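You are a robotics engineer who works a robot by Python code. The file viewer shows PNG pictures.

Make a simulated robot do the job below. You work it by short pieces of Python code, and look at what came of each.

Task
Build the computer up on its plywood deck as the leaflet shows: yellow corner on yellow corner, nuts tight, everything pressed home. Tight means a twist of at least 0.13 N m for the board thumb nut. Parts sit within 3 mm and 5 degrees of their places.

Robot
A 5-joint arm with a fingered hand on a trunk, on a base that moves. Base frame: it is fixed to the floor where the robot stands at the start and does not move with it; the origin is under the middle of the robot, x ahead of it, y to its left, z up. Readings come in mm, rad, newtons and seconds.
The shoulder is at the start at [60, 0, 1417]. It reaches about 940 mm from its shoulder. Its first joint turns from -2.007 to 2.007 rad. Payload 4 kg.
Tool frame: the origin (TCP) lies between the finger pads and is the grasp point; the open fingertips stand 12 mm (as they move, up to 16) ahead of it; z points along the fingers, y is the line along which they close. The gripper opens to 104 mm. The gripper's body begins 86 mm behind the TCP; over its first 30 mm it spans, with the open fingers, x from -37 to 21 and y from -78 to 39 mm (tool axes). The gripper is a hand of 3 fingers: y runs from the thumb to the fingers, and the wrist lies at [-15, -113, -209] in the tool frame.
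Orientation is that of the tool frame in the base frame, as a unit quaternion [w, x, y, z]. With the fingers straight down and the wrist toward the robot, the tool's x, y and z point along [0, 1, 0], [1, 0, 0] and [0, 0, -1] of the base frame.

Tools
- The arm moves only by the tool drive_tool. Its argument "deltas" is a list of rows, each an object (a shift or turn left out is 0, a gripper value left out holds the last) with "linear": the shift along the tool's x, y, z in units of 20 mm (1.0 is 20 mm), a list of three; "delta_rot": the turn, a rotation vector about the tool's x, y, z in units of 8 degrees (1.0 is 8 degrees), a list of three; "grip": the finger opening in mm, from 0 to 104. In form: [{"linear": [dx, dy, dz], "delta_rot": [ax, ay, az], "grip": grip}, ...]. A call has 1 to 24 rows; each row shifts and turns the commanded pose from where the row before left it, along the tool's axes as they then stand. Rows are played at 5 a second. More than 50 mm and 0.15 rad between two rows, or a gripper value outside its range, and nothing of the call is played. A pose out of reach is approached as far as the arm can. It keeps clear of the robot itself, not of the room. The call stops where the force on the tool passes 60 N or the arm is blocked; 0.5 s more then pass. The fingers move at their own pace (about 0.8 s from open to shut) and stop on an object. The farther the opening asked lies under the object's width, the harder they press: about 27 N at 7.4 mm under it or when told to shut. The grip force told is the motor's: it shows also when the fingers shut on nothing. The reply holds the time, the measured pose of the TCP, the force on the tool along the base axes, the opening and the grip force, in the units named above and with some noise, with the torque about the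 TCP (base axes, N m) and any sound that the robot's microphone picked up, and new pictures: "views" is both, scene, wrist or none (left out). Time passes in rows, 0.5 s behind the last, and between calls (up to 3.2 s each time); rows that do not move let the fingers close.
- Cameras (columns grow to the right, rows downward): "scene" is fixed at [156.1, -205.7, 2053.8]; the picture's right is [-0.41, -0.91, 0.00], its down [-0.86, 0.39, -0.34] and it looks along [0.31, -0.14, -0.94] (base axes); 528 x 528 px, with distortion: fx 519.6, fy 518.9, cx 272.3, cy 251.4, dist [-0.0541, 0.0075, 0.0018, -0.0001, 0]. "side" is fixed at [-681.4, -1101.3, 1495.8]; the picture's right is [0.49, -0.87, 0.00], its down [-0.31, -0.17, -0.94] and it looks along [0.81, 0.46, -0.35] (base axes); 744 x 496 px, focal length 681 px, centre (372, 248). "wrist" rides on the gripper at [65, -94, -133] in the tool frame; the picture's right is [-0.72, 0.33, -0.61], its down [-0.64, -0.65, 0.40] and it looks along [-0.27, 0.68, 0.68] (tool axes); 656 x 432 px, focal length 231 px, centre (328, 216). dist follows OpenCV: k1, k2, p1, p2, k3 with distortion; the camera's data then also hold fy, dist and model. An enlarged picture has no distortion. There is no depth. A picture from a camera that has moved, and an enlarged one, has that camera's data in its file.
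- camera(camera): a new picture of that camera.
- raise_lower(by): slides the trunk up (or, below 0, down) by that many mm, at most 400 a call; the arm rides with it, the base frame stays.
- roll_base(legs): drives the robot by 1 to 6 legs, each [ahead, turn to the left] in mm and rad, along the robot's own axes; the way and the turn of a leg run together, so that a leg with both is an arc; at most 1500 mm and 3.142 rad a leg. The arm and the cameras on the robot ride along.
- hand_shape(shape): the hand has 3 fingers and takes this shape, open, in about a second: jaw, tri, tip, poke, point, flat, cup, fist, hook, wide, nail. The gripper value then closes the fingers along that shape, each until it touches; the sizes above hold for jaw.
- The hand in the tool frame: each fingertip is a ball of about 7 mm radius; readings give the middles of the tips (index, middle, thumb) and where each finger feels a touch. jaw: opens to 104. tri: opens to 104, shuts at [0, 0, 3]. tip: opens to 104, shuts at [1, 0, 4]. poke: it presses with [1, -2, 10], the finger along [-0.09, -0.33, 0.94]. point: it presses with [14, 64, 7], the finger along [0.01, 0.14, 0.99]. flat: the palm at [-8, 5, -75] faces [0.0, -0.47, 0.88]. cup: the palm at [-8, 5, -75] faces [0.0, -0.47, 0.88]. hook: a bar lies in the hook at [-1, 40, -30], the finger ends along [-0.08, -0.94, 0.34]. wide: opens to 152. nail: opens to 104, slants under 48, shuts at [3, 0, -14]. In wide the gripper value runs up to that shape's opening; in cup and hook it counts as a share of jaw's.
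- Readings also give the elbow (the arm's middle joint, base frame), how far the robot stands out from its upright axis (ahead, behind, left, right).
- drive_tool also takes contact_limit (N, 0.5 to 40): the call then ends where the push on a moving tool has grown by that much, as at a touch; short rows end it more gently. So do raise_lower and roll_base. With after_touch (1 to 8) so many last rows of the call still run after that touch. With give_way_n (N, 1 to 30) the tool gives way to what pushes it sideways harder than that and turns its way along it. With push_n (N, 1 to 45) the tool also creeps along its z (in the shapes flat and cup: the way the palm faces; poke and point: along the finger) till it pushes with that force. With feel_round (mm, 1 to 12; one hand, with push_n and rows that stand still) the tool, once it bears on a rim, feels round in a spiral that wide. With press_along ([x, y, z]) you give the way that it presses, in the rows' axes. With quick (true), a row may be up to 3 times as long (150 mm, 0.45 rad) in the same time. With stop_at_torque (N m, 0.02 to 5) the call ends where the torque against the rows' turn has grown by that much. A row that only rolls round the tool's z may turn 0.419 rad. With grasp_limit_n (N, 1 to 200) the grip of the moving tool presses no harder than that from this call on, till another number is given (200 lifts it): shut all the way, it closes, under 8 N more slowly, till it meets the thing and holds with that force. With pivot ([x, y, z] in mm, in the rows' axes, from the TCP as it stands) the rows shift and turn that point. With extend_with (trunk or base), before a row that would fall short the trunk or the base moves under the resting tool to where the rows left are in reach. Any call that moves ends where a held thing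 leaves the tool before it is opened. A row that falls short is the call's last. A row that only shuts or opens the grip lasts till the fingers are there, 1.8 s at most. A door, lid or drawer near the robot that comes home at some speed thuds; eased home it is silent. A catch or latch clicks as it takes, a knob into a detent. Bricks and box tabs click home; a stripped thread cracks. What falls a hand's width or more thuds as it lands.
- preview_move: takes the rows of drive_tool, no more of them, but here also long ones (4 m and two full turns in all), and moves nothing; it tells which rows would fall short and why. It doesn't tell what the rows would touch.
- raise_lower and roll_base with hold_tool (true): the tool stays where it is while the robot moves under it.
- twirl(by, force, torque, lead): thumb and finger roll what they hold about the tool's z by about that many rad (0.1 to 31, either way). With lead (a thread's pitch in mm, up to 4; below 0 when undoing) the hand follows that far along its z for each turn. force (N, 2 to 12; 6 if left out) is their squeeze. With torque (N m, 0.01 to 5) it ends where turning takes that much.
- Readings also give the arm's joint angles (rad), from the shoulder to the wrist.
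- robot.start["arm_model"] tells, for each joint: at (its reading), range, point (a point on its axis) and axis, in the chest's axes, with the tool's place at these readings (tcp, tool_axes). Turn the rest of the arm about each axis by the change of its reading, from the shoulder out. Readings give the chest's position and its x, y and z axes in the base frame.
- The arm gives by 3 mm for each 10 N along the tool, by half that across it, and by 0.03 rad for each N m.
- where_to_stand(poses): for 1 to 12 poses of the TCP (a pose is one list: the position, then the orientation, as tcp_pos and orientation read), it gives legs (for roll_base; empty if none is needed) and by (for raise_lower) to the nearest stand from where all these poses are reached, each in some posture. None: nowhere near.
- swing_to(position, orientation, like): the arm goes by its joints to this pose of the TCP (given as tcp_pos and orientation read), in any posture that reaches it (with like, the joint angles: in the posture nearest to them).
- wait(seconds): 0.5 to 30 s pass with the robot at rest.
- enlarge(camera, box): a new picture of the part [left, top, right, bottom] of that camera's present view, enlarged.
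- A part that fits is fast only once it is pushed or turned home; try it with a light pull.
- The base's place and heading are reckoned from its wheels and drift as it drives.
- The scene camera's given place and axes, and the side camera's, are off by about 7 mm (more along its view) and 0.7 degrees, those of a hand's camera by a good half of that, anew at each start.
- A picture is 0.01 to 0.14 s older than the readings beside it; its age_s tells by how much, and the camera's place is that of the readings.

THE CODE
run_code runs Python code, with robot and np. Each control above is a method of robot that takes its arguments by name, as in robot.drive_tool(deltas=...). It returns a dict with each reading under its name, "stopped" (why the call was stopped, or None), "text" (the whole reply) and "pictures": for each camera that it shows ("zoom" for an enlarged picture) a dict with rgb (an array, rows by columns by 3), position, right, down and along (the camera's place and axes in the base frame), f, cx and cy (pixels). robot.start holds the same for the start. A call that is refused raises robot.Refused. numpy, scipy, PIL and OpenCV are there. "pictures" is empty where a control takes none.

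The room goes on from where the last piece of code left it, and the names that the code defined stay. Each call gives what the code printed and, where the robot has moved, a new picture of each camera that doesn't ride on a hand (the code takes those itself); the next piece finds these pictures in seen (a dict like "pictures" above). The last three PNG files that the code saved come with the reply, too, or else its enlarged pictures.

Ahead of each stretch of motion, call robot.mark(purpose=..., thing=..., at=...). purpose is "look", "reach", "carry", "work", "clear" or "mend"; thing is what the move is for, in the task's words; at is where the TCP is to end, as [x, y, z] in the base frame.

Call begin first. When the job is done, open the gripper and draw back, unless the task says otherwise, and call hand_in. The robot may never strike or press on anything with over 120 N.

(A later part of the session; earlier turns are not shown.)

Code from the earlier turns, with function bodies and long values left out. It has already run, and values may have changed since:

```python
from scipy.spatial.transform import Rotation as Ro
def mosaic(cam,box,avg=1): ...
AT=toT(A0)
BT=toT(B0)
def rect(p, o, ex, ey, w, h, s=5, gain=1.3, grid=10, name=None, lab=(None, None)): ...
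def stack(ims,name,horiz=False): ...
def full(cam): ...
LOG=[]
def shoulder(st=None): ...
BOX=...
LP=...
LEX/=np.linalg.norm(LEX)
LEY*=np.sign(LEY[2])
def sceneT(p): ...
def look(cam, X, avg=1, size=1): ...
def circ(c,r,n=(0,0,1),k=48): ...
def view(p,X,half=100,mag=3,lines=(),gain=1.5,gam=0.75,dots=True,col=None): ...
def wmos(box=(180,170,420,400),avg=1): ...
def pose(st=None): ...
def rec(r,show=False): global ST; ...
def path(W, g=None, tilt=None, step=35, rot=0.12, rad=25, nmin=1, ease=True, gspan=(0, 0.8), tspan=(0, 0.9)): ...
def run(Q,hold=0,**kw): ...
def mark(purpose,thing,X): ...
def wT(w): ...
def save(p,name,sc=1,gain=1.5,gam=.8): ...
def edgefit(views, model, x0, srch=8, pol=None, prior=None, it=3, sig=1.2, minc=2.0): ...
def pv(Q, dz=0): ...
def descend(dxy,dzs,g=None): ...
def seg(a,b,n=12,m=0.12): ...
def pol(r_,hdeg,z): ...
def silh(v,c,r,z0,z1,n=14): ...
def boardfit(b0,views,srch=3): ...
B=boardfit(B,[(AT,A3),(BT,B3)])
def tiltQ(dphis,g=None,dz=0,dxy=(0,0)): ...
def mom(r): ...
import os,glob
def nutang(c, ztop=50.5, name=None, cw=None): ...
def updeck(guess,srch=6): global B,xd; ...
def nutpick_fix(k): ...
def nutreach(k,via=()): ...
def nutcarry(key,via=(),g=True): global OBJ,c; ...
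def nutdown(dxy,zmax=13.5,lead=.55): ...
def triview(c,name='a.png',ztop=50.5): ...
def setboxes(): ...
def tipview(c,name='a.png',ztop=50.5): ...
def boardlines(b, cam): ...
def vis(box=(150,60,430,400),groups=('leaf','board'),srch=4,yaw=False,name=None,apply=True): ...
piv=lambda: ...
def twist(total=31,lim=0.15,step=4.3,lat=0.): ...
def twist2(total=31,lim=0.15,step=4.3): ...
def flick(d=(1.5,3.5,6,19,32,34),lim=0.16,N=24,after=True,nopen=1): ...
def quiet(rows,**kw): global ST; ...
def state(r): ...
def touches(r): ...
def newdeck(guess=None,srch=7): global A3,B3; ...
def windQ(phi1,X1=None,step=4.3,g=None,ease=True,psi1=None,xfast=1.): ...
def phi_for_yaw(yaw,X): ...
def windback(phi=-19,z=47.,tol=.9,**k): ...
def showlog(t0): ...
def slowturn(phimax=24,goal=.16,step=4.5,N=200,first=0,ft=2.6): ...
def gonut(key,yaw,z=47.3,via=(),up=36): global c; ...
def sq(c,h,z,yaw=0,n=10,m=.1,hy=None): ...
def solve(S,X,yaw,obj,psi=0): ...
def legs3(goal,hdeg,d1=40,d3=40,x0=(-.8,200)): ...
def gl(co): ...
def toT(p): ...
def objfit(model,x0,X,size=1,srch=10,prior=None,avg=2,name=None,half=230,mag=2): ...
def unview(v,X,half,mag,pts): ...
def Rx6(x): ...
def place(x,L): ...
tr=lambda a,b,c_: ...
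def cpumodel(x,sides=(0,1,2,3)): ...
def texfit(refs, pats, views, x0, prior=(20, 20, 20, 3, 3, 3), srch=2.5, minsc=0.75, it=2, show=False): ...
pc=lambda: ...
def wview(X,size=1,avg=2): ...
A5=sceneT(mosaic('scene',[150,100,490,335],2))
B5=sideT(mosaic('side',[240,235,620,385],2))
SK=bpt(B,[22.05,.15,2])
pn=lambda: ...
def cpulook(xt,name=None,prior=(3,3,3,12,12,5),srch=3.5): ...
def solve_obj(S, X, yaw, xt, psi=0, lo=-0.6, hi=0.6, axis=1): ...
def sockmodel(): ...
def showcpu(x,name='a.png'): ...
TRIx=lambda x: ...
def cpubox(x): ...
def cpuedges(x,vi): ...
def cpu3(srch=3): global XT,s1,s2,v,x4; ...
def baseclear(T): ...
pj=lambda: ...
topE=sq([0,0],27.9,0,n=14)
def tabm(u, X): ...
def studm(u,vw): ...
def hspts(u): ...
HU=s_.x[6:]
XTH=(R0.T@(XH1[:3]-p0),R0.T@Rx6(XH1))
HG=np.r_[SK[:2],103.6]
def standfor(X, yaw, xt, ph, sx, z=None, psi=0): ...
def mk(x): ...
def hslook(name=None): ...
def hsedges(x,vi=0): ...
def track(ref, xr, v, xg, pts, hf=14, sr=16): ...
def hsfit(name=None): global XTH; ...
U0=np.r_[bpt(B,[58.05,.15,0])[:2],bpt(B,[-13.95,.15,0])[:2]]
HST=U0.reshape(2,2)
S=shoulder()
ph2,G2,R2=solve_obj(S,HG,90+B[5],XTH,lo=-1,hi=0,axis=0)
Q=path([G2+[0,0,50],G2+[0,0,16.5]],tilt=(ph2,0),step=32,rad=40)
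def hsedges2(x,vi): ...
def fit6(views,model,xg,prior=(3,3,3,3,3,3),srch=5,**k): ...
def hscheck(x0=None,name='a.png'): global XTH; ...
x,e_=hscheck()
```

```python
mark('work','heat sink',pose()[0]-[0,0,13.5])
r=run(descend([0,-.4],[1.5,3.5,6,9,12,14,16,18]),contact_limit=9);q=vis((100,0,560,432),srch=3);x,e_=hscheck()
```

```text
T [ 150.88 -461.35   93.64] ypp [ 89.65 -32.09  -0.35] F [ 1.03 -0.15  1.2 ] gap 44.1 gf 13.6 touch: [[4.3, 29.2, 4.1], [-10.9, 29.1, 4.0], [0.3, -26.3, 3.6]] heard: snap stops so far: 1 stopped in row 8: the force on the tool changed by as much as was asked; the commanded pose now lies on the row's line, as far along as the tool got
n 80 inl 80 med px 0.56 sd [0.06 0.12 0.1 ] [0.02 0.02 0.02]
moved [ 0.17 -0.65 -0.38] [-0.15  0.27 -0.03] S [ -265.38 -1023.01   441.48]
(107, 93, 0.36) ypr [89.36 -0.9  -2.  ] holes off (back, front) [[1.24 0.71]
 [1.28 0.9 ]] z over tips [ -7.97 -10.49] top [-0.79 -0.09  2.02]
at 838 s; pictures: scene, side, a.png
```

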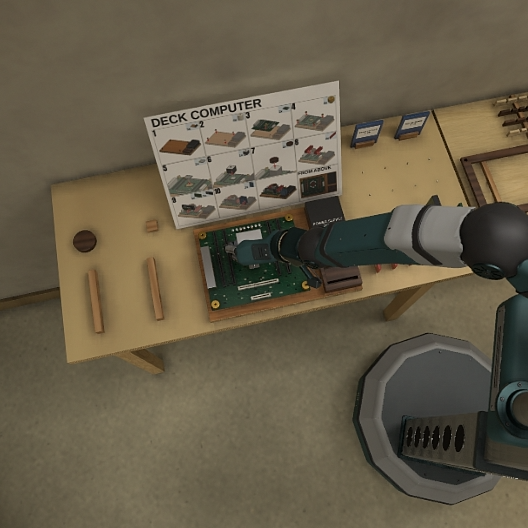

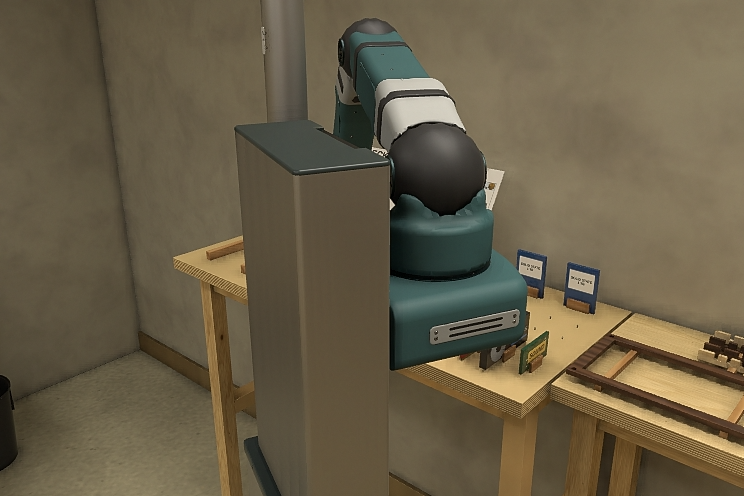

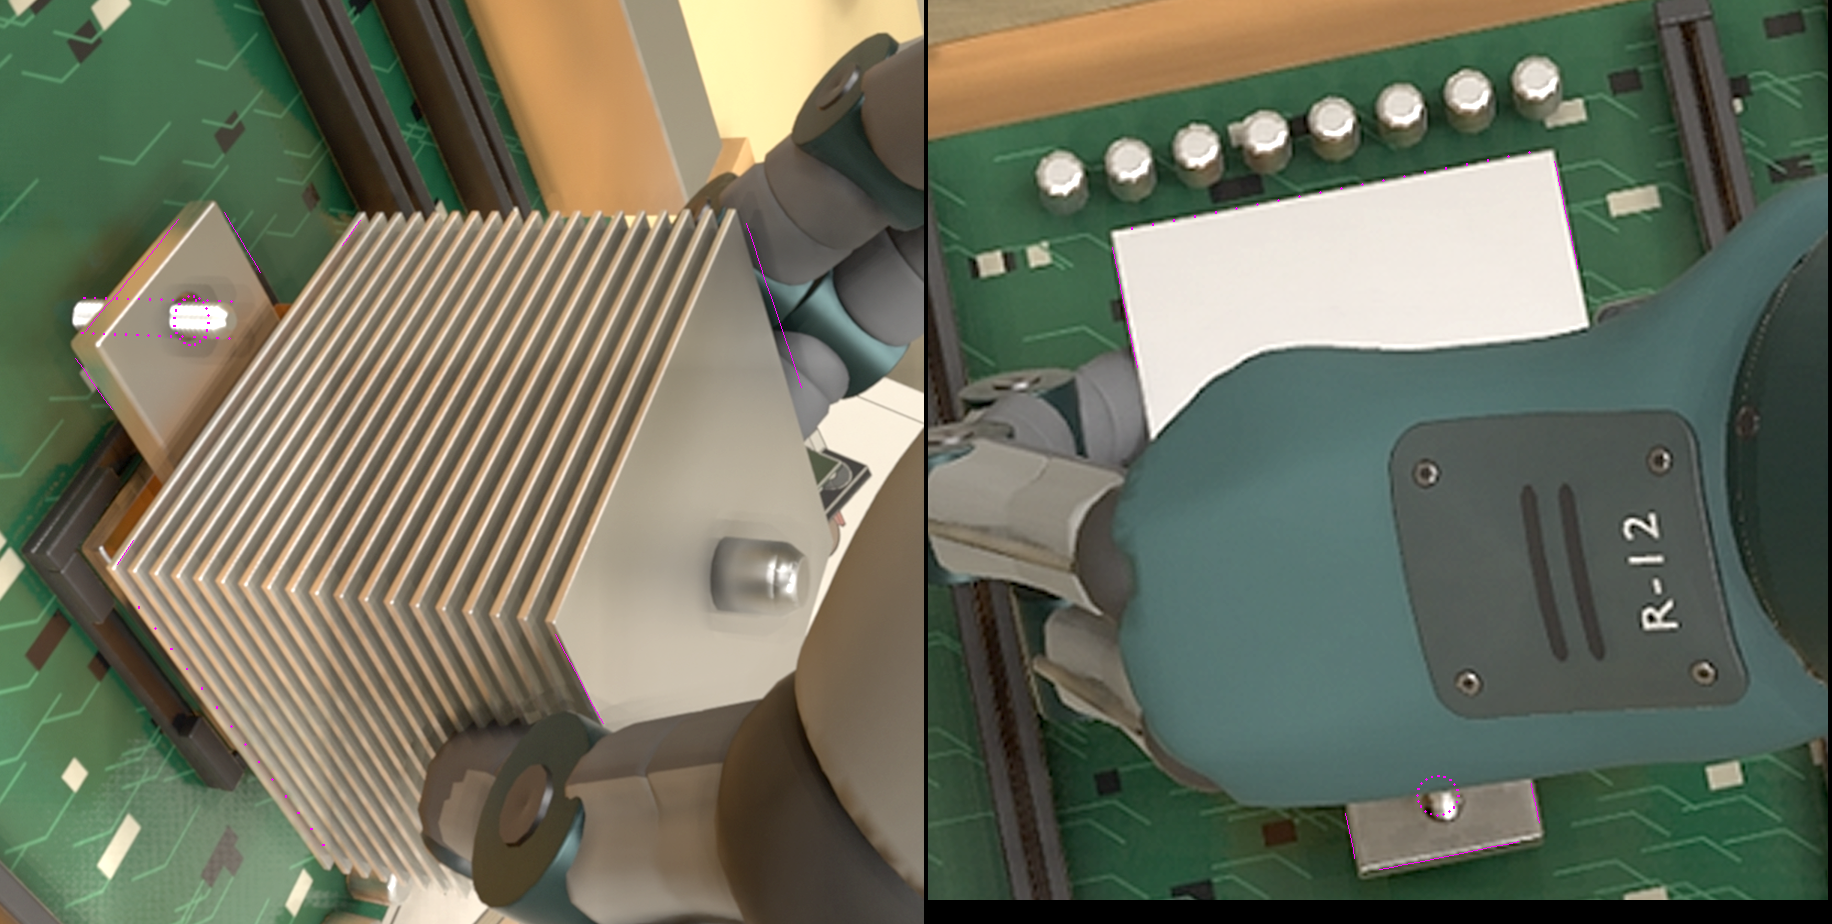

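```python
for l in LOG:
    h_=[t for t in l['text'].split('\n') if t.startswith('heard')]
    if h_: print(l['time_s'],h_)
D0_=np.array([283,-73,13.]);d1=look('scene',D0_,avg=3)
def discm(u,vw): return [circ([u[0],u[1],u[2]],u[3],k=60)]
vs=[d1,BT];u,inf=edgefit(vs,lambda u,vi:discm(u,vs[vi]),[283,-73,13,27],srch=6);print(u,inf);DC=u
stack([view(d1,D0_,110,3.5,discm(u,d1)),view(BT,D0_,110,3.5,discm(u,BT))],'a.png',True)
```

```text
838.2 ['heard: snap']
[281.88 -73.15  13.57  27.08] (115, 109, 0.25)
at 838 s; pictures: a.png
```

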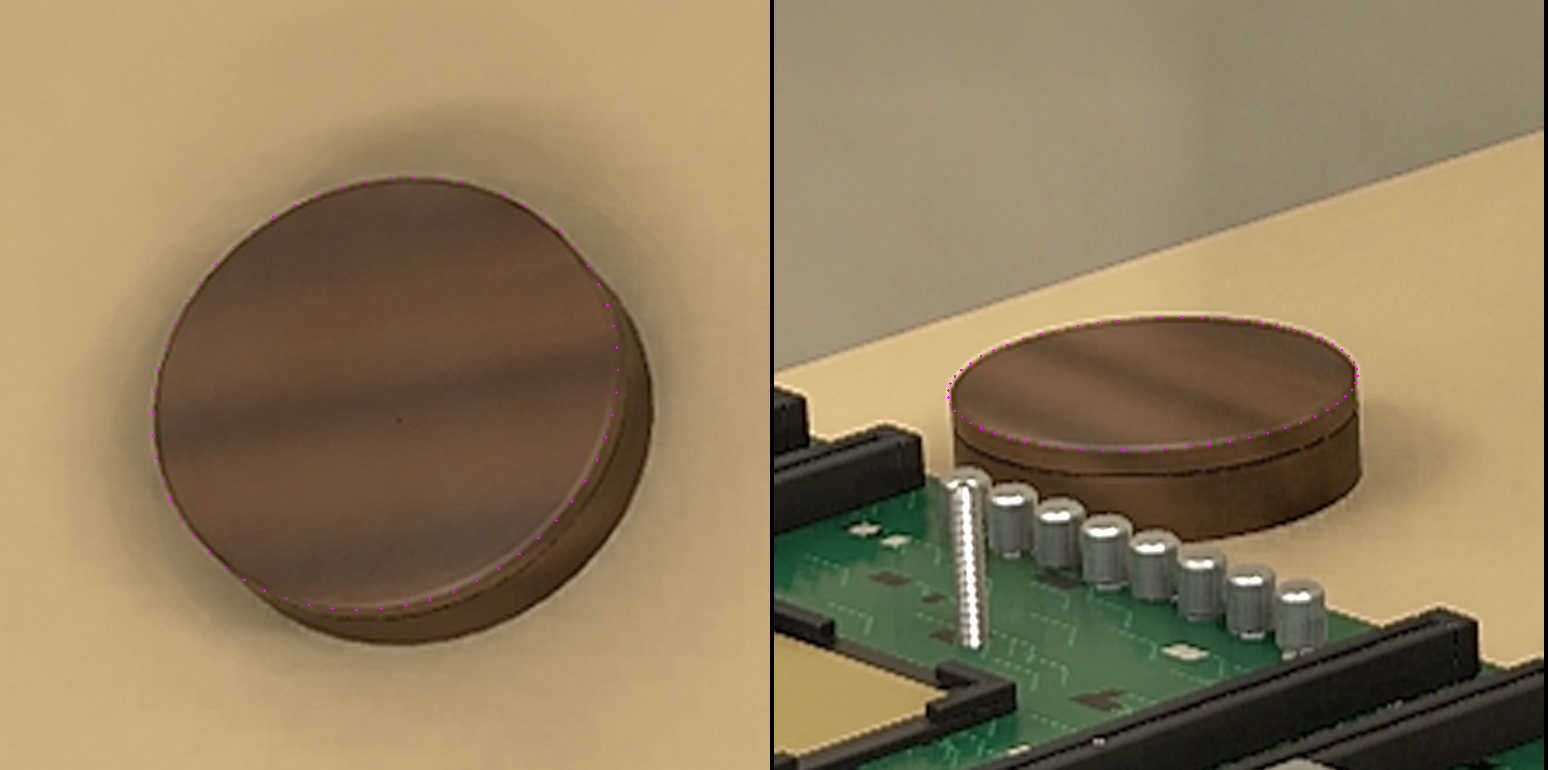

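```python
p0=pose()[0];G=pol(430,53,160);mark('clear','heat sink',G)
r=rec(robot.drive_tool(deltas=[{'grip':68.}],grasp_limit_n=200))
Q=path([p0+[-8,0,52],G],g=72,tilt=(0,0),step=36,rad=25,tspan=(.25,1));print(pv(Q));run(Q)
A7=sceneT(mosaic('scene',[180,170,380,335],2))
x,inf=edgefit([A7],lambda x,vi:sq(x[:2],27.9,103.6,x[2]/100,n=14),np.r_[SK[:2],-.9],srch=5);print(x[:2]-SK[:2],np.degrees(x[2]/100),inf)
view(A7,HG-[0,0,20],170,2.6,sq(x[:2],27.9,103.6,x[2]/100,n=14),col=0).save('a.png')
BOX['hs']=([125.5,-490,0],[182.2,-433.4,104]);BOX['hspin']=([149,-466,0],[158,-457,113])
# memory sticks: top faces from the clear start views
RAM={}
for k,y_ in zip('ABCD',(-742,-782,-822,-862)):
    def rm(u,vi):
        E=sq([u[0],u[1]],u[4],u[2],u[3]/100,n=16,hy=u[5])
        return [E[0],E[2],E[1][5:11],E[3][5:11]] if vi==0 else [E[2],E[0]]
    u,inf=edgefit([A5,B5],rm,[113,y_,36,0,66.5,3.3],srch=6,prior=[3,3,3,1,1,.5]);RAM[k]=u;print(k,u,inf)
stack([view(vw,[113,-800,25],h_,m_,sum([sq(u[:2],u[4],u[2],u[3]/100,n=16,hy=u[5]) for u in RAM.values()],[]),col=0) for vw,h_,m_ in ((A5,240,2),(B5,300,1.6))],'b.png',True)
```

```text
T [ 150.39 -462.87   92.49] ypp [ 89.74 -31.86   0.12] F [-0.14 -0.42  0.  ] gap 68.2 gf 0.2 mean force: [0.76, 0.3, 0.83] stops so far: 1
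every row is in reach
T [  -6.8  -679.72  158.69] ypp [51.05 -0.   -0.34] F [-1.08  0.45 -0.2 ] gap 72.0 gf 0.1 stops so far: 1
[ 0.14 -0.07] -1.4400109040576115 (56, 56, 0.2)
A [ 115.1  -744.2    37.03    0.12   66.26    3.04] (76, 76, 0.19)
B [ 113.64 -784.22   37.04    0.19   67.72    3.04] (72, 72, 0.12)
C [ 113.63 -821.58   35.99    0.2    66.25    1.99] (49, 44, 0.35)
D [ 115.16 -864.15   37.02    0.15   66.27    2.94] (76, 76, 0.25)
at 842 s; pictures: scene, side, a.png, b.png
```

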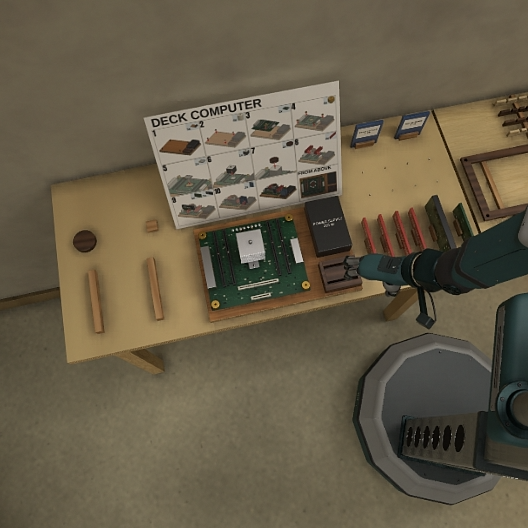

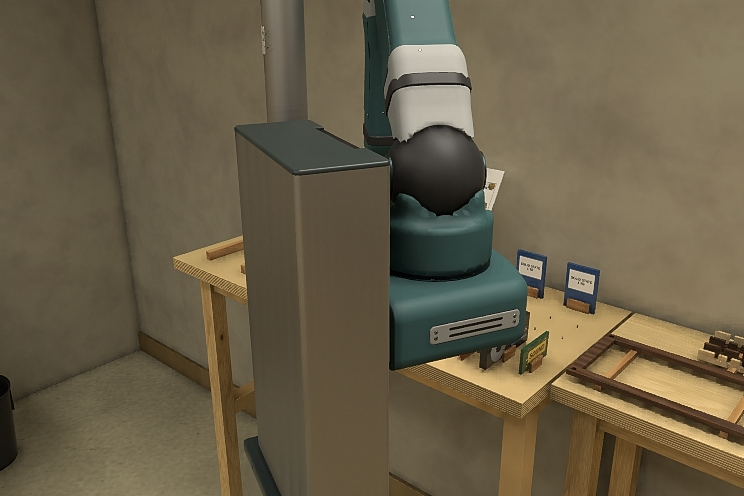

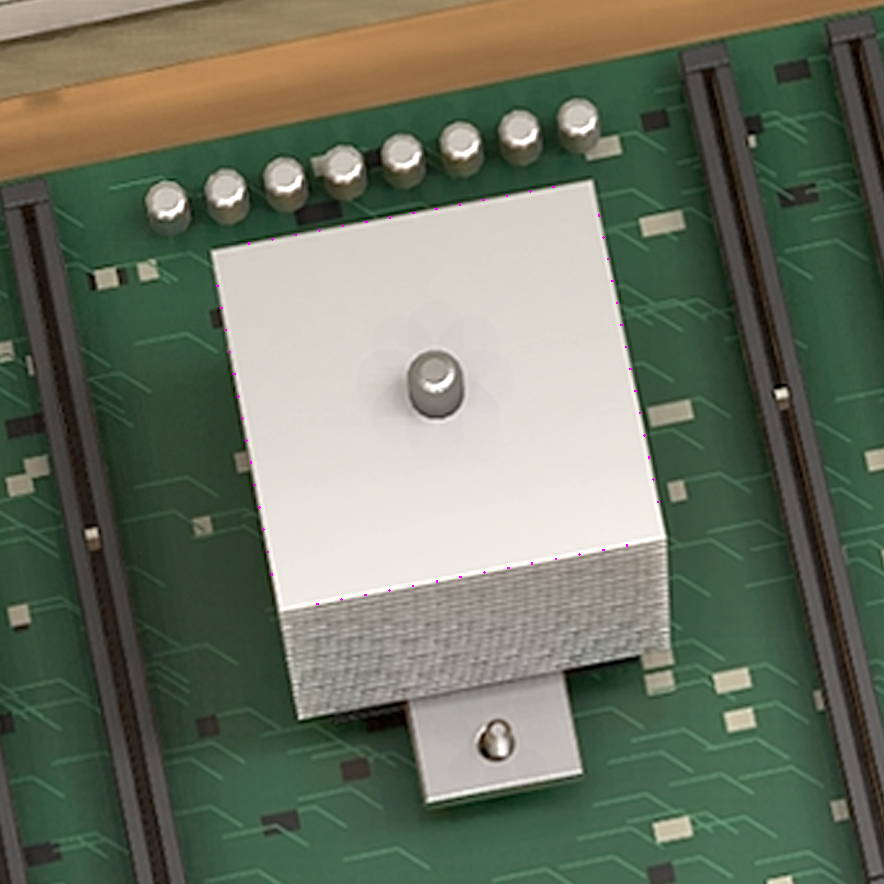

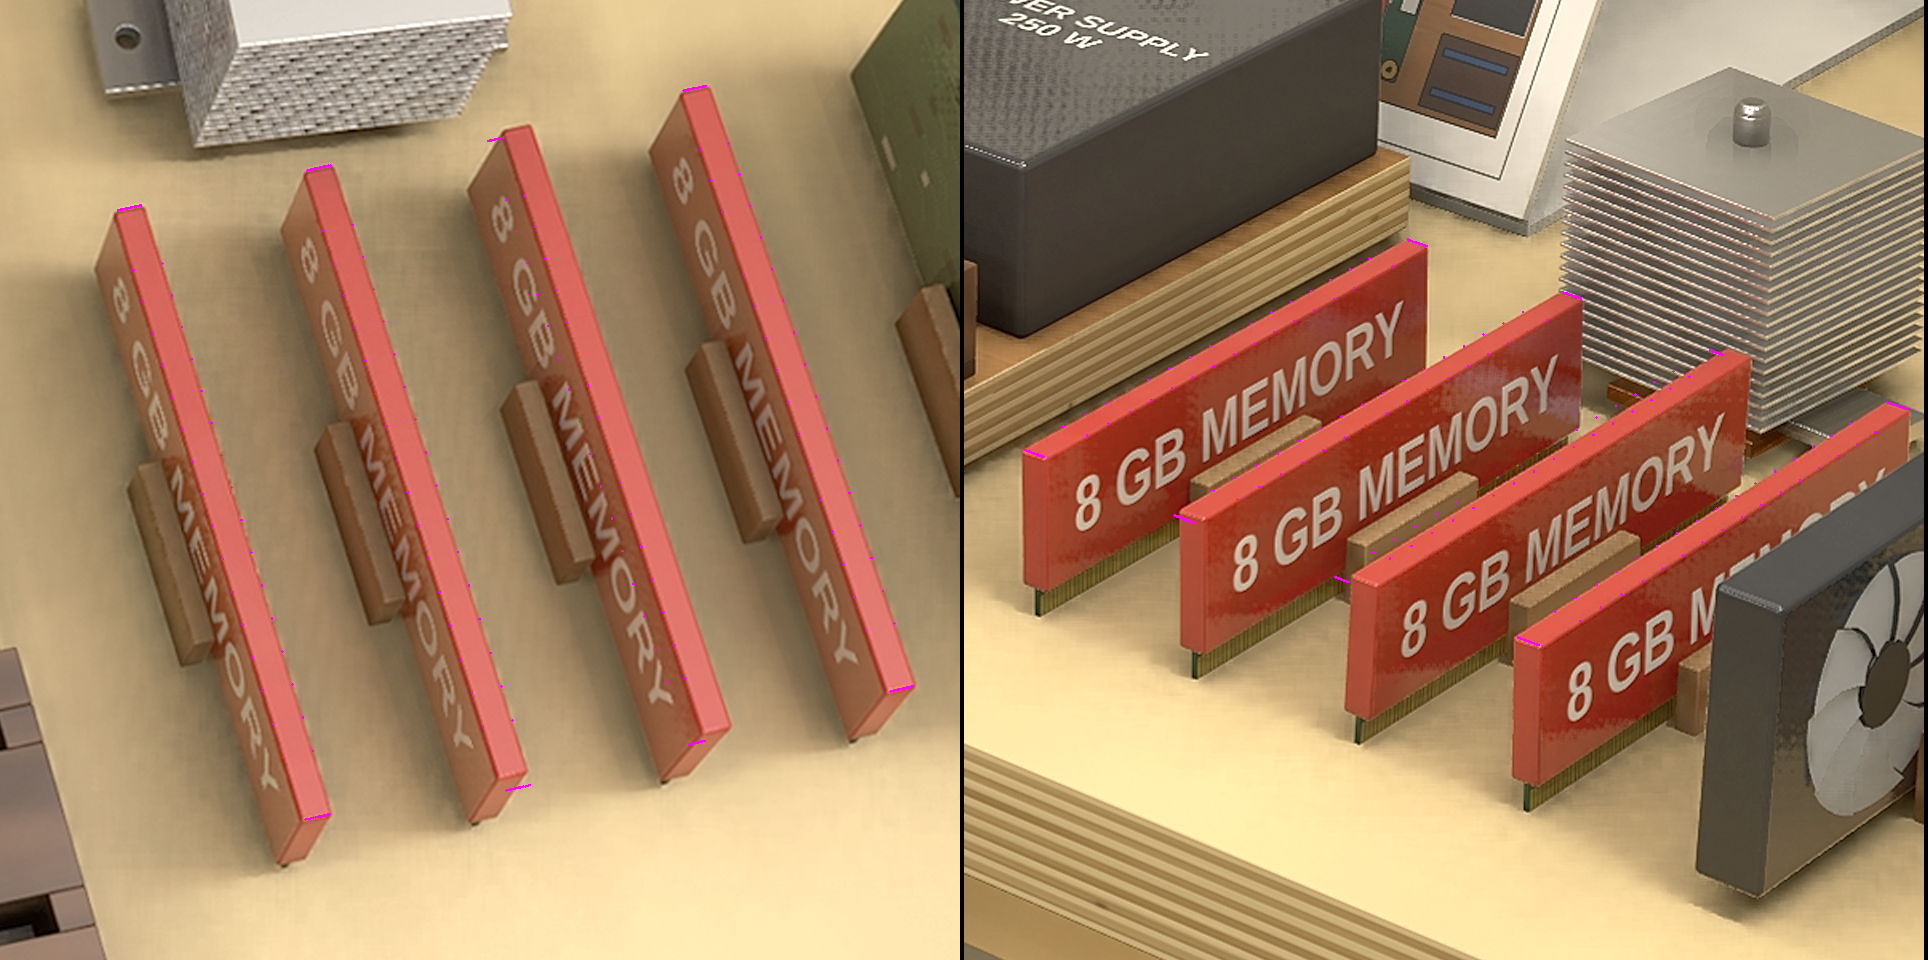

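```python
import inspect
print(LP if 'LP' in globals() else None, LEX, LEY)
print(glob.glob('*.png')[:80])
save(A5,'a5.png',0.6); print(A5['rgb'].shape)
```

```text
[[ 274.18 -366.02   24.25]
 [ 274.16 -384.01   24.3 ]
 [ 274.17 -473.94   24.29]
 [ 274.21 -671.79   24.25]
 [ 283.2  -312.04   39.71]
 [ 283.2  -348.02   39.7 ]
 [ 283.19 -366.01   39.73]
 [ 283.19 -384.01   39.78]
 [ 283.16 -402.     39.85]
 [ 283.17 -419.98   39.81]
 [ 283.15 -455.94   39.84]
 [ 283.17 -473.94   39.82]
 [ 283.19 -491.94   39.81]
 [ 283.16 -509.91   39.83]
 [ 283.16 -545.87   39.81]
 [ 283.18 -671.78   39.79]
 [ 292.16 -365.99   55.3 ]
 [ 292.14 -384.     55.39]
 [ 292.15 -419.97   55.36]
 [ 292.15 -437.97   55.39]
 [ 292.17 -455.95   55.35]
 [ 292.15 -473.93   55.35]
 [ 292.2  -491.94   55.33]
 [ 292.15 -509.9    55.35]
 [ 292.16 -527.89   55.36]
 [ 292.14 -545.87   55.36]
 [ 292.16 -563.86   55.34]
 [ 292.18 -581.86   55.31]
 [ 292.14 -599.83   55.35]
 [ 292.16 -617.82   55.34]
 [ 292.16 -635.81   55.33]
 [ 292.16 -653.8    55.34]
 [ 292.17 -671.79   55.32]
 [ 301.18 -312.04   70.83]
 [ 301.19 -348.01   70.81]
 [ 301.15 -384.     70.9 ]
 [ 301.1  -401.98   70.99]
 [ 301.15 -419.97   70.89]
 [ 301.13 -473.93   70.92]
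 [ 301.15 -491.92   70.89]
 [ 301.16 -527.9    70.89]
 [ 301.15 -545.88   70.92]
 [ 301.13 -563.85   70.9 ]
 [ 301.13 -617.82   70.95]
 [ 301.15 -635.81   70.92]
 [ 301.17 -653.81   70.86]
 [ 301.15 -671.78   70.88]
 [ 301.13 -689.75   70.87]
 [ 310.16 -312.02   86.36]
 [ 310.19 -330.02   86.34]
 [ 310.11 -347.99   86.43]
 [ 310.18 -366.02   86.42]
 [ 310.13 -384.     86.48]
 [ 310.13 -419.97   86.49]
 [ 310.13 -455.95   86.5 ]
 [ 310.15 -473.95   86.49]
 [ 310.13 -491.93   86.49]
 [ 310.16 -581.88   86.48]
 [ 310.12 -599.83   86.49]
 [ 310.12 -617.82   86.48]
 [ 310.14 -635.81   86.45]
 [ 310.14 -653.8    86.42]
 [ 310.14 -671.79   86.44]
 [ 310.13 -689.77   86.46]
 [ 319.16 -312.02  101.92]
 [ 319.16 -330.02  101.94]
 [ 319.18 -348.01  101.92]
 [ 319.18 -366.01  101.95]
 [ 319.12 -383.98  102.01]
 [ 319.12 -401.98  102.04]
 [ 319.13 -419.98  102.02]
 [ 319.12 -437.97  102.06]
 [ 319.12 -455.94  102.01]
 [ 319.14 -473.94  102.02]
 [ 319.12 -491.92  102.02]
 [ 319.14 -509.92  102.02]
 [ 319.12 -527.89  102.04]
 [ 319.14 -545.89  102.02]
 [ 319.14 -563.88  102.01]
 [ 319.1  -581.85  102.07]
 [ 319.11 -617.82  102.03]
 [ 319.16 -653.82  101.95]
 [ 319.19 -671.83  101.93]
 [ 319.16 -689.8   101.95]
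 [ 328.15 -312.01  117.46]
 [ 328.17 -330.02  117.48]
 [ 328.16 -348.01  117.5 ]
 [ 328.17 -366.01  117.51]
 [ 328.14 -383.99  117.55]
 [ 328.11 -401.98  117.58]
 [ 328.1  -437.95  117.58]
 [ 328.09 -455.94  117.61]
 [ 328.11 -473.93  117.59]
 [ 328.11 -527.9   117.63]
 [ 328.09 -545.87  117.62]
 [ 328.12 -563.87  117.56]
 [ 328.14 -617.84  117.52]
 [ 328.16 -635.84  117.49]
 [ 328.17 -653.83  117.49]
 [ 328.16 -671.82  117.5 ]
 [ 328.15 -689.8   117.49]
 [ 337.14 -312.02  133.06]
 [ 337.17 -330.01  133.03]
 [ 337.16 -348.01  133.05]
 [ 337.13 -365.99  133.08]
 [ 337.08 -437.95  133.18]
 [ 337.09 -455.94  133.15]
 [ 337.1  -473.94  133.17]
 [ 337.13 -545.87  133.04]
 [ 337.13 -563.87  133.05]
 [ 337.06 -617.78  133.05]
 [ 337.15 -635.84  133.05]
 [ 337.17 -653.85  133.04]
 [ 337.15 -671.82  133.03]
 [ 346.12 -312.02  148.63]
 [ 346.12 -383.98  148.64]
 [ 346.09 -401.97  148.7 ]
 [ 346.09 -419.95  148.68]
 [ 346.12 -473.92  148.63]
 [ 346.11 -491.92  148.66]
 [ 346.13 -509.92  148.65]
 [ 346.13 -581.87  148.61]
 [ 346.19 -599.89  148.54]
 [ 346.17 -617.86  148.55]
 [ 346.15 -635.85  148.57]
 [ 346.15 -653.84  148.58]
 [ 346.2  -671.85  148.51]
 [ 346.19 -689.84  148.53]
 [ 355.12 -312.03  164.23]
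 [ 355.09 -401.96  164.22]
 [ 355.08 -419.94  164.23]
 [ 355.1  -491.9   164.19]
 [ 355.12 -509.92  164.22]
 [ 355.17 -581.89  164.12]
 [ 355.18 -599.89  164.12]
 [ 355.15 -617.87  164.15]
 [ 364.15 -347.99  179.7 ]
 [ 364.12 -365.97  179.72]
 [ 364.1  -383.97  179.76]
 [ 364.1  -401.98  179.81]
 [ 364.13 -455.93  179.71]
 [ 364.13 -473.93  179.71]
 [ 364.17 -509.92  179.65]
 [ 364.15 -563.89  179.68]
 [ 364.14 -581.88  179.7 ]
 [ 364.16 -599.89  179.71]
 [ 364.15 -617.87  179.69]
 [ 364.16 -653.86  179.69]
 [ 364.19 -671.87  179.66]
 [ 364.17 -689.86  179.69]
 [ 373.11 -312.    195.31]
 [ 373.12 -347.98  195.28]
 [ 373.11 -365.98  195.31]
 [ 373.12 -383.98  195.31]
 [ 373.11 -401.95  195.28]
 [ 373.11 -419.94  195.28]
 [ 373.1  -455.92  195.3 ]
 [ 373.13 -473.93  195.28]
 [ 373.17 -491.94  195.25]
 [ 373.15 -509.93  195.28]
 [ 373.18 -527.92  195.22]
 [ 373.15 -545.91  195.26]
 [ 373.15 -563.9   195.28]
 [ 373.13 -581.89  195.3 ]
 [ 373.15 -599.88  195.24]
 [ 373.14 -617.88  195.3 ]
 [ 373.15 -635.87  195.28]
 [ 373.16 -653.87  195.26]
 [ 373.16 -671.86  195.27]
 [ 373.17 -689.86  195.26]
 [ 382.12 -329.97  210.83]
 [ 382.14 -383.92  210.71]
 [ 382.1  -437.95  210.89]
 [ 382.09 -473.93  210.9 ]
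 [ 382.16 -509.93  210.81]
 [ 382.13 -527.92  210.85]
 [ 382.14 -545.91  210.85]
 [ 382.11 -563.89  210.88]
 [ 382.12 -581.9   210.87]
 [ 382.13 -617.88  210.84]
 [ 382.14 -635.89  210.86]
 [ 382.15 -653.88  210.83]
 [ 382.15 -671.87  210.81]
 [ 391.08 -312.    226.48]
 [ 391.09 -383.96  226.44]
 [ 391.09 -401.96  226.45]
 [ 391.08 -419.94  226.44]
 [ 391.1  -473.93  226.44]
 [ 391.13 -491.93  226.41]
 [ 391.13 -509.93  226.42]
 [ 391.11 -581.9   226.45]
 [ 391.13 -599.9   226.43]
 [ 391.11 -617.88  226.44]
 [ 391.14 -671.88  226.42]
 [ 391.15 -689.87  226.39]
 [ 400.09 -311.97  241.98]
 [ 400.07 -329.97  242.  ]
 [ 400.09 -347.96  241.98]
 [ 400.11 -365.98  242.01]
 [ 400.11 -383.97  241.99]
 [ 400.06 -401.95  242.03]
 [ 400.08 -419.94  242.01]
 [ 400.06 -437.95  242.06]
 [ 400.09 -455.95  242.05]
 [ 400.11 -473.95  242.03]
 [ 400.11 -491.94  242.02]
 [ 400.11 -509.92  241.99]
 [ 400.14 -527.93  241.98]
 [ 400.12 -545.91  241.99]
 [ 400.08 -599.87  242.  ]
 [ 400.1  -617.89  242.03]
 [ 400.15 -689.89  242.  ]] [ 0. -1. -0.] [ 0.5  -0.    0.87]
['t.png', 'a.png', 'c.png', 'w.png', 'b.png']
(1412, 2035, 3)
at 842 s; pictures: a5.png
```

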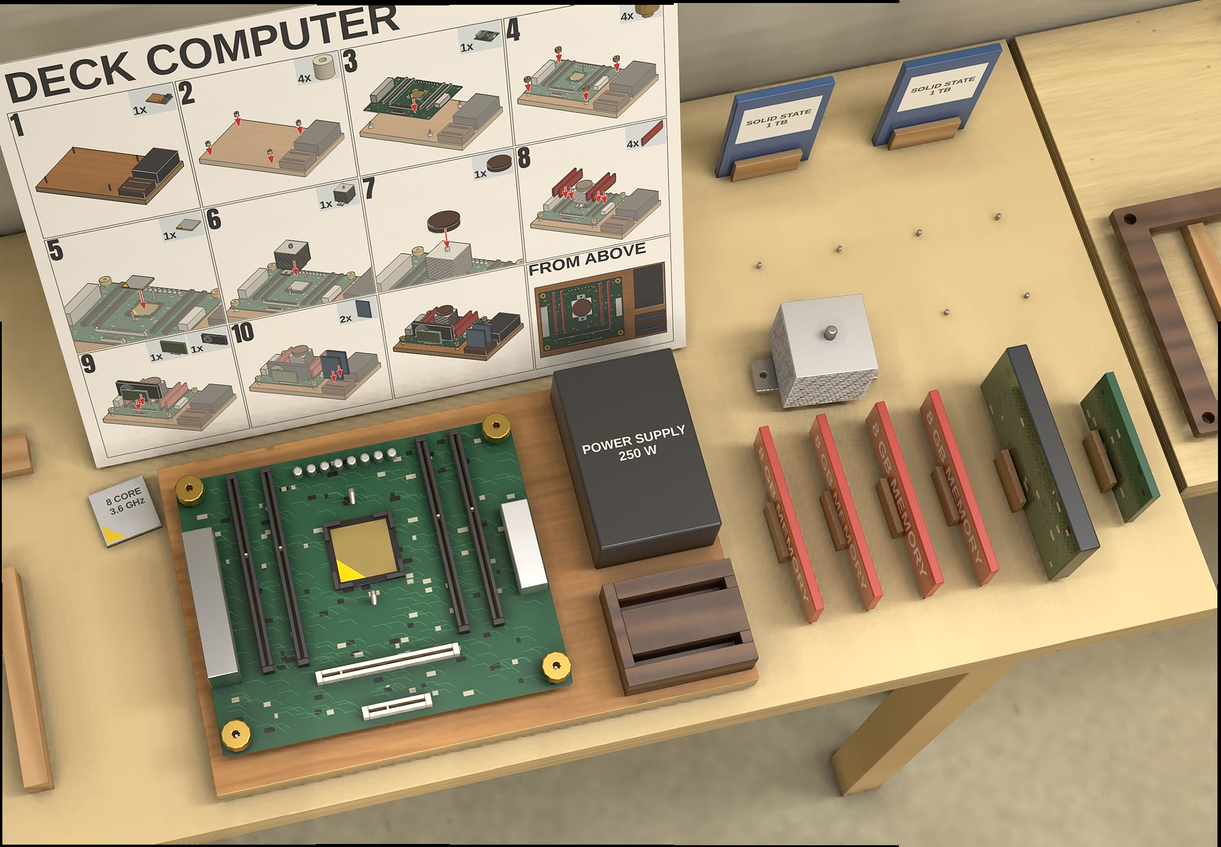

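```python
print(LEX,LEY)
o=np.array([262,-296,4.])+np.array([.5,0,.866])*303
im=rect(AT,o,(0,-1,0),(-.5,0,-.866),421,303,s=4.2,gain=1.1,grid=0)
im.save('a.png')
im2=rect(W705,o,(0,-1,0),(-.5,0,-.866),421,303,s=4.2,gain=1.1,grid=0);print(W705['rgb'].shape)
```

```text
[ 0. -1. -0.] [ 0.5  -0.    0.87]
(2592, 2100, 3)
at 842 s; pictures: a.png
```

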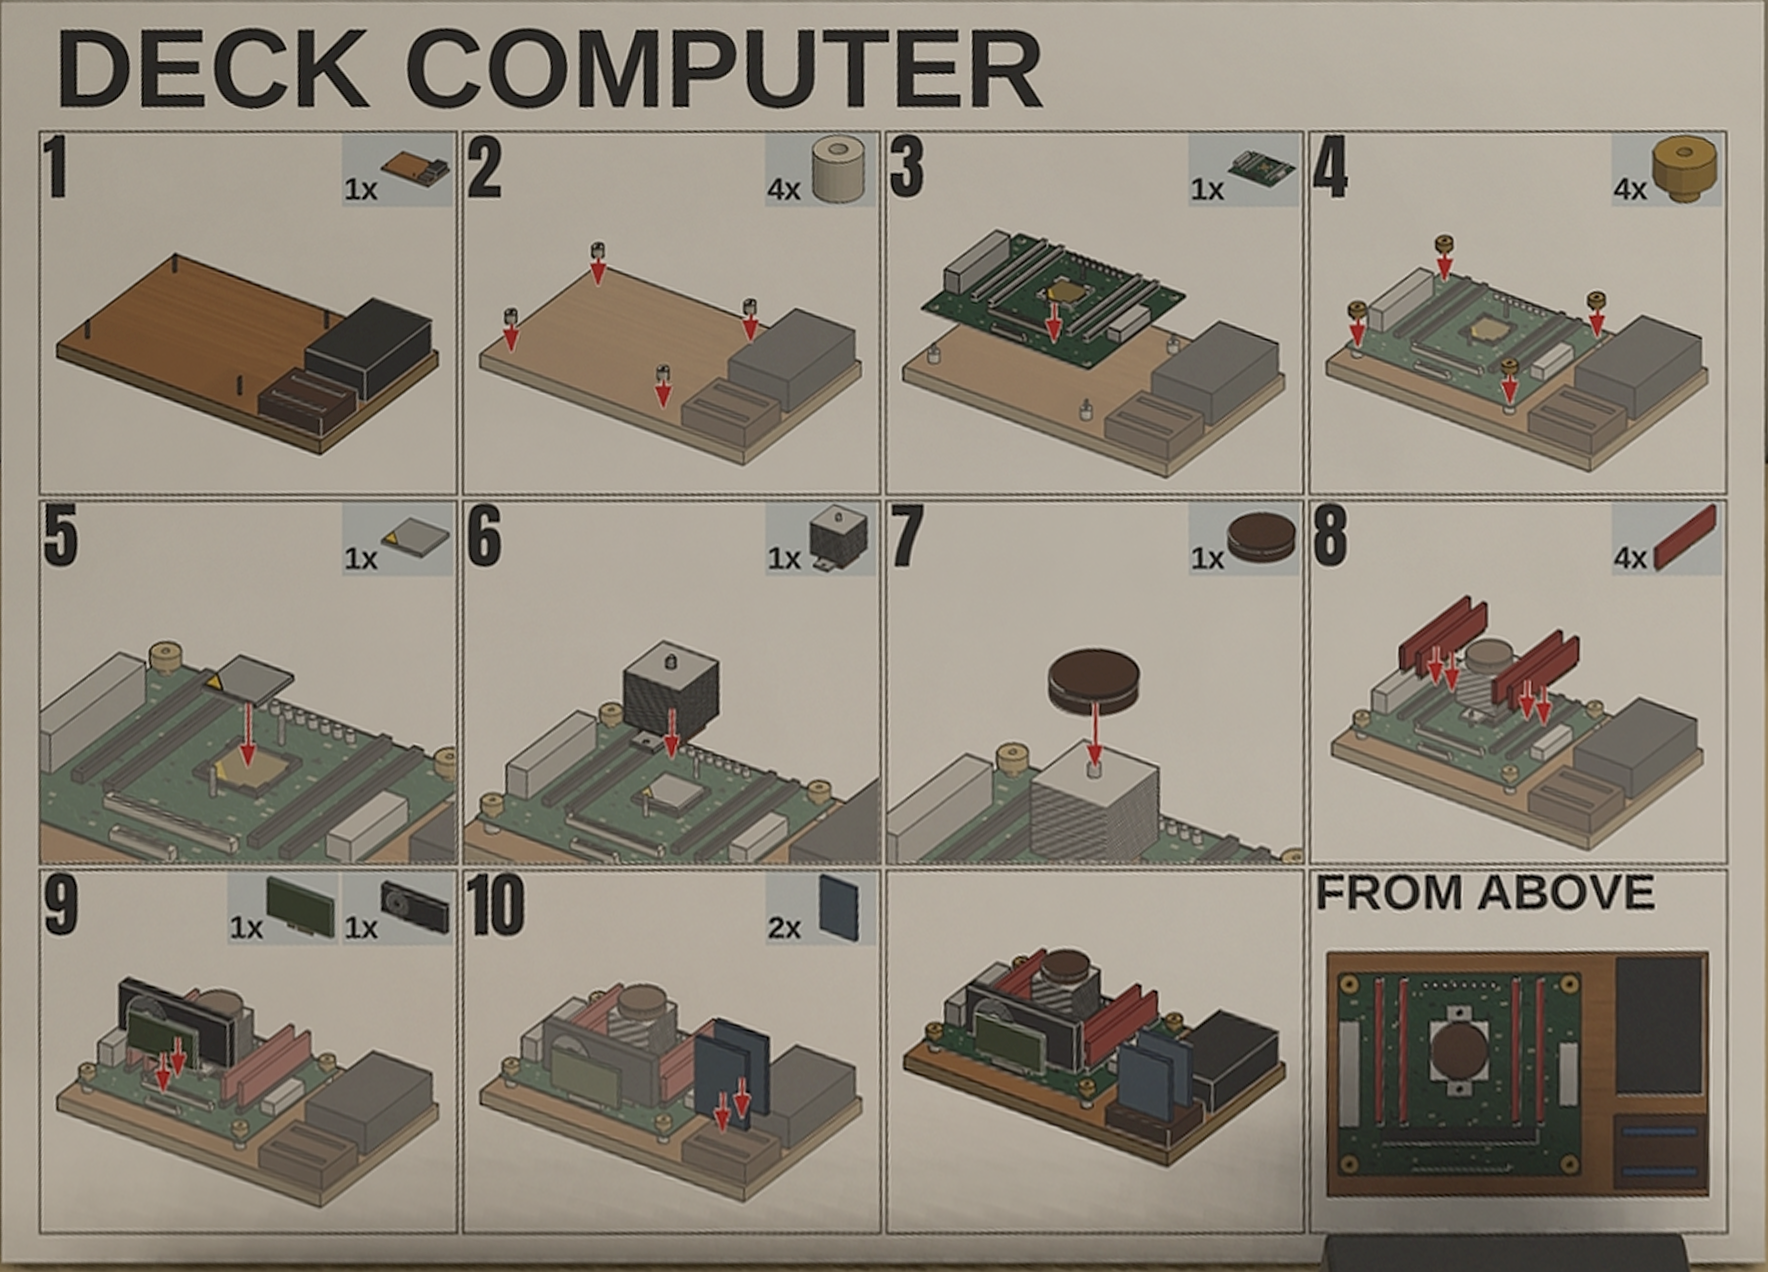

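```python
v1=look('scene',[282,-73,8],2);v2=look('side',[282,-73,8],2);v3=look('scene',[154,-462,105],2)
print(DC)
stack([view(v1,[282,-73,8],130,2.5),view(v2,[282,-73,8],130,2.5),view(v3,[154,-462,105],130,2.5)],'a.png',True)
p=full('scene');save(p,'b.png',1.5)
p=full('side');save(p,'c.png',1.2)
```

```text
[281.88 -73.15  13.57  27.08]
at 842 s; pictures: a.png, b.png, c.png
```

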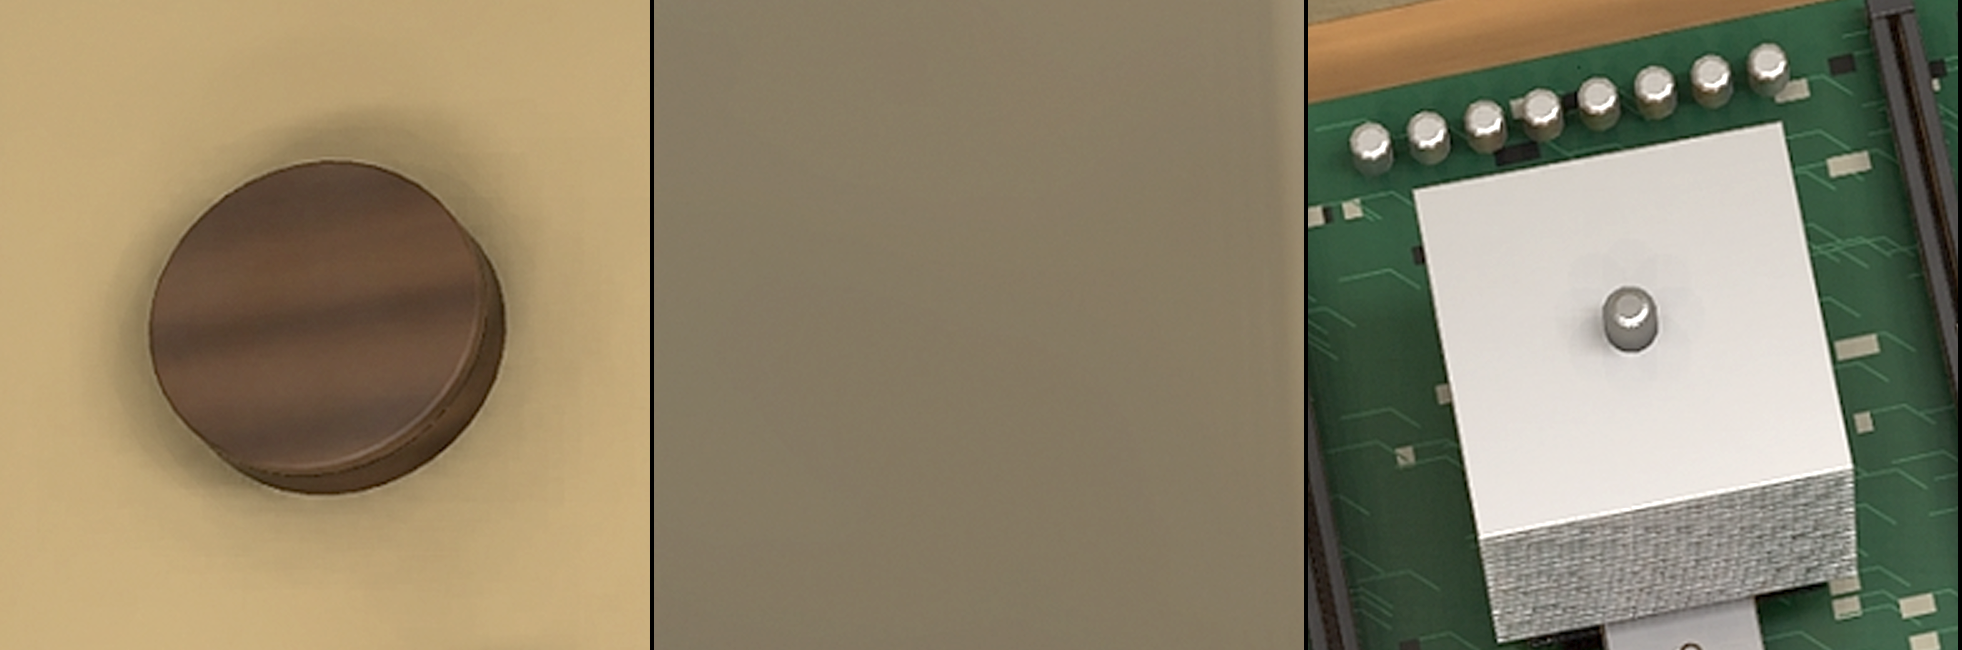

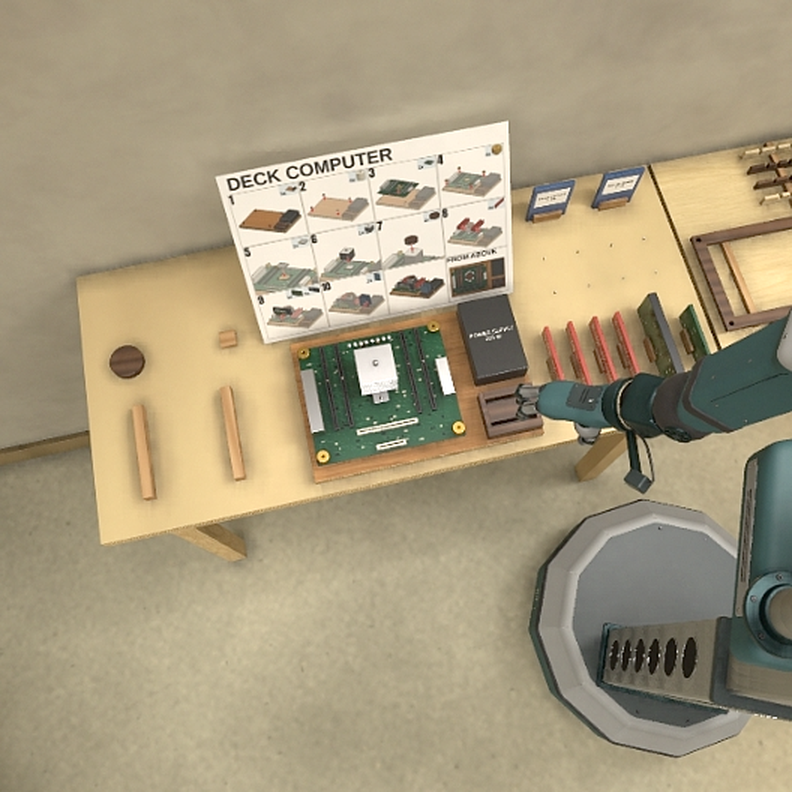

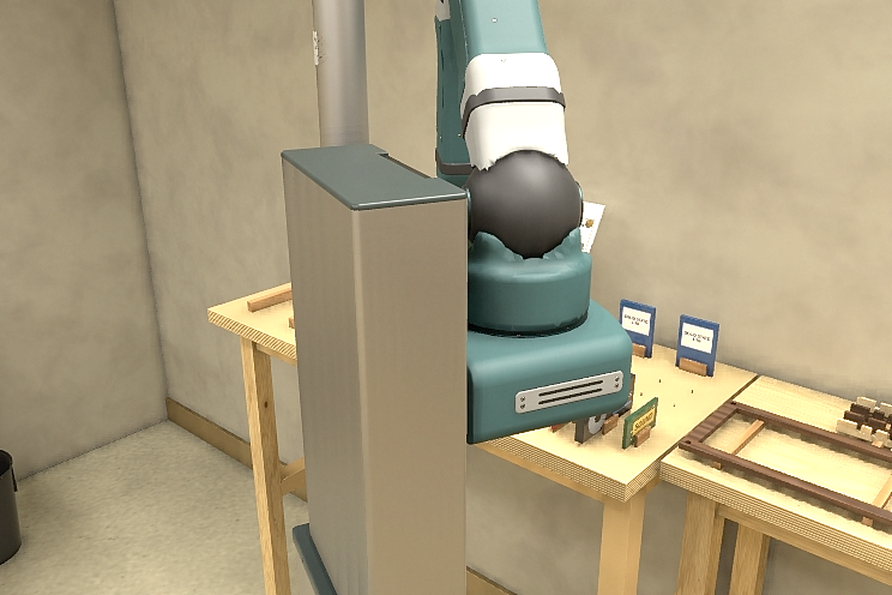

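```python
q=vis((100,0,560,432),srch=8,yaw=True)
W842=wT(wmos((100,0,656,432),1))
print(W842['rgb'].shape,W842['position']);save(W842,'a.png',.55,1.3,.9)
```

```text
n 149 inl 149 med px 0.39 sd [0.16 0.25 0.35] [0.02 0.03 0.02]
moved [-0.5   0.45  0.66] [ 0.08  0.25 -0.02] S [ -266.04 -1022.48   442.24]
(2592, 3336, 3) [-118.93 -708.89  285.62]
at 842 s; pictures: a.png
```

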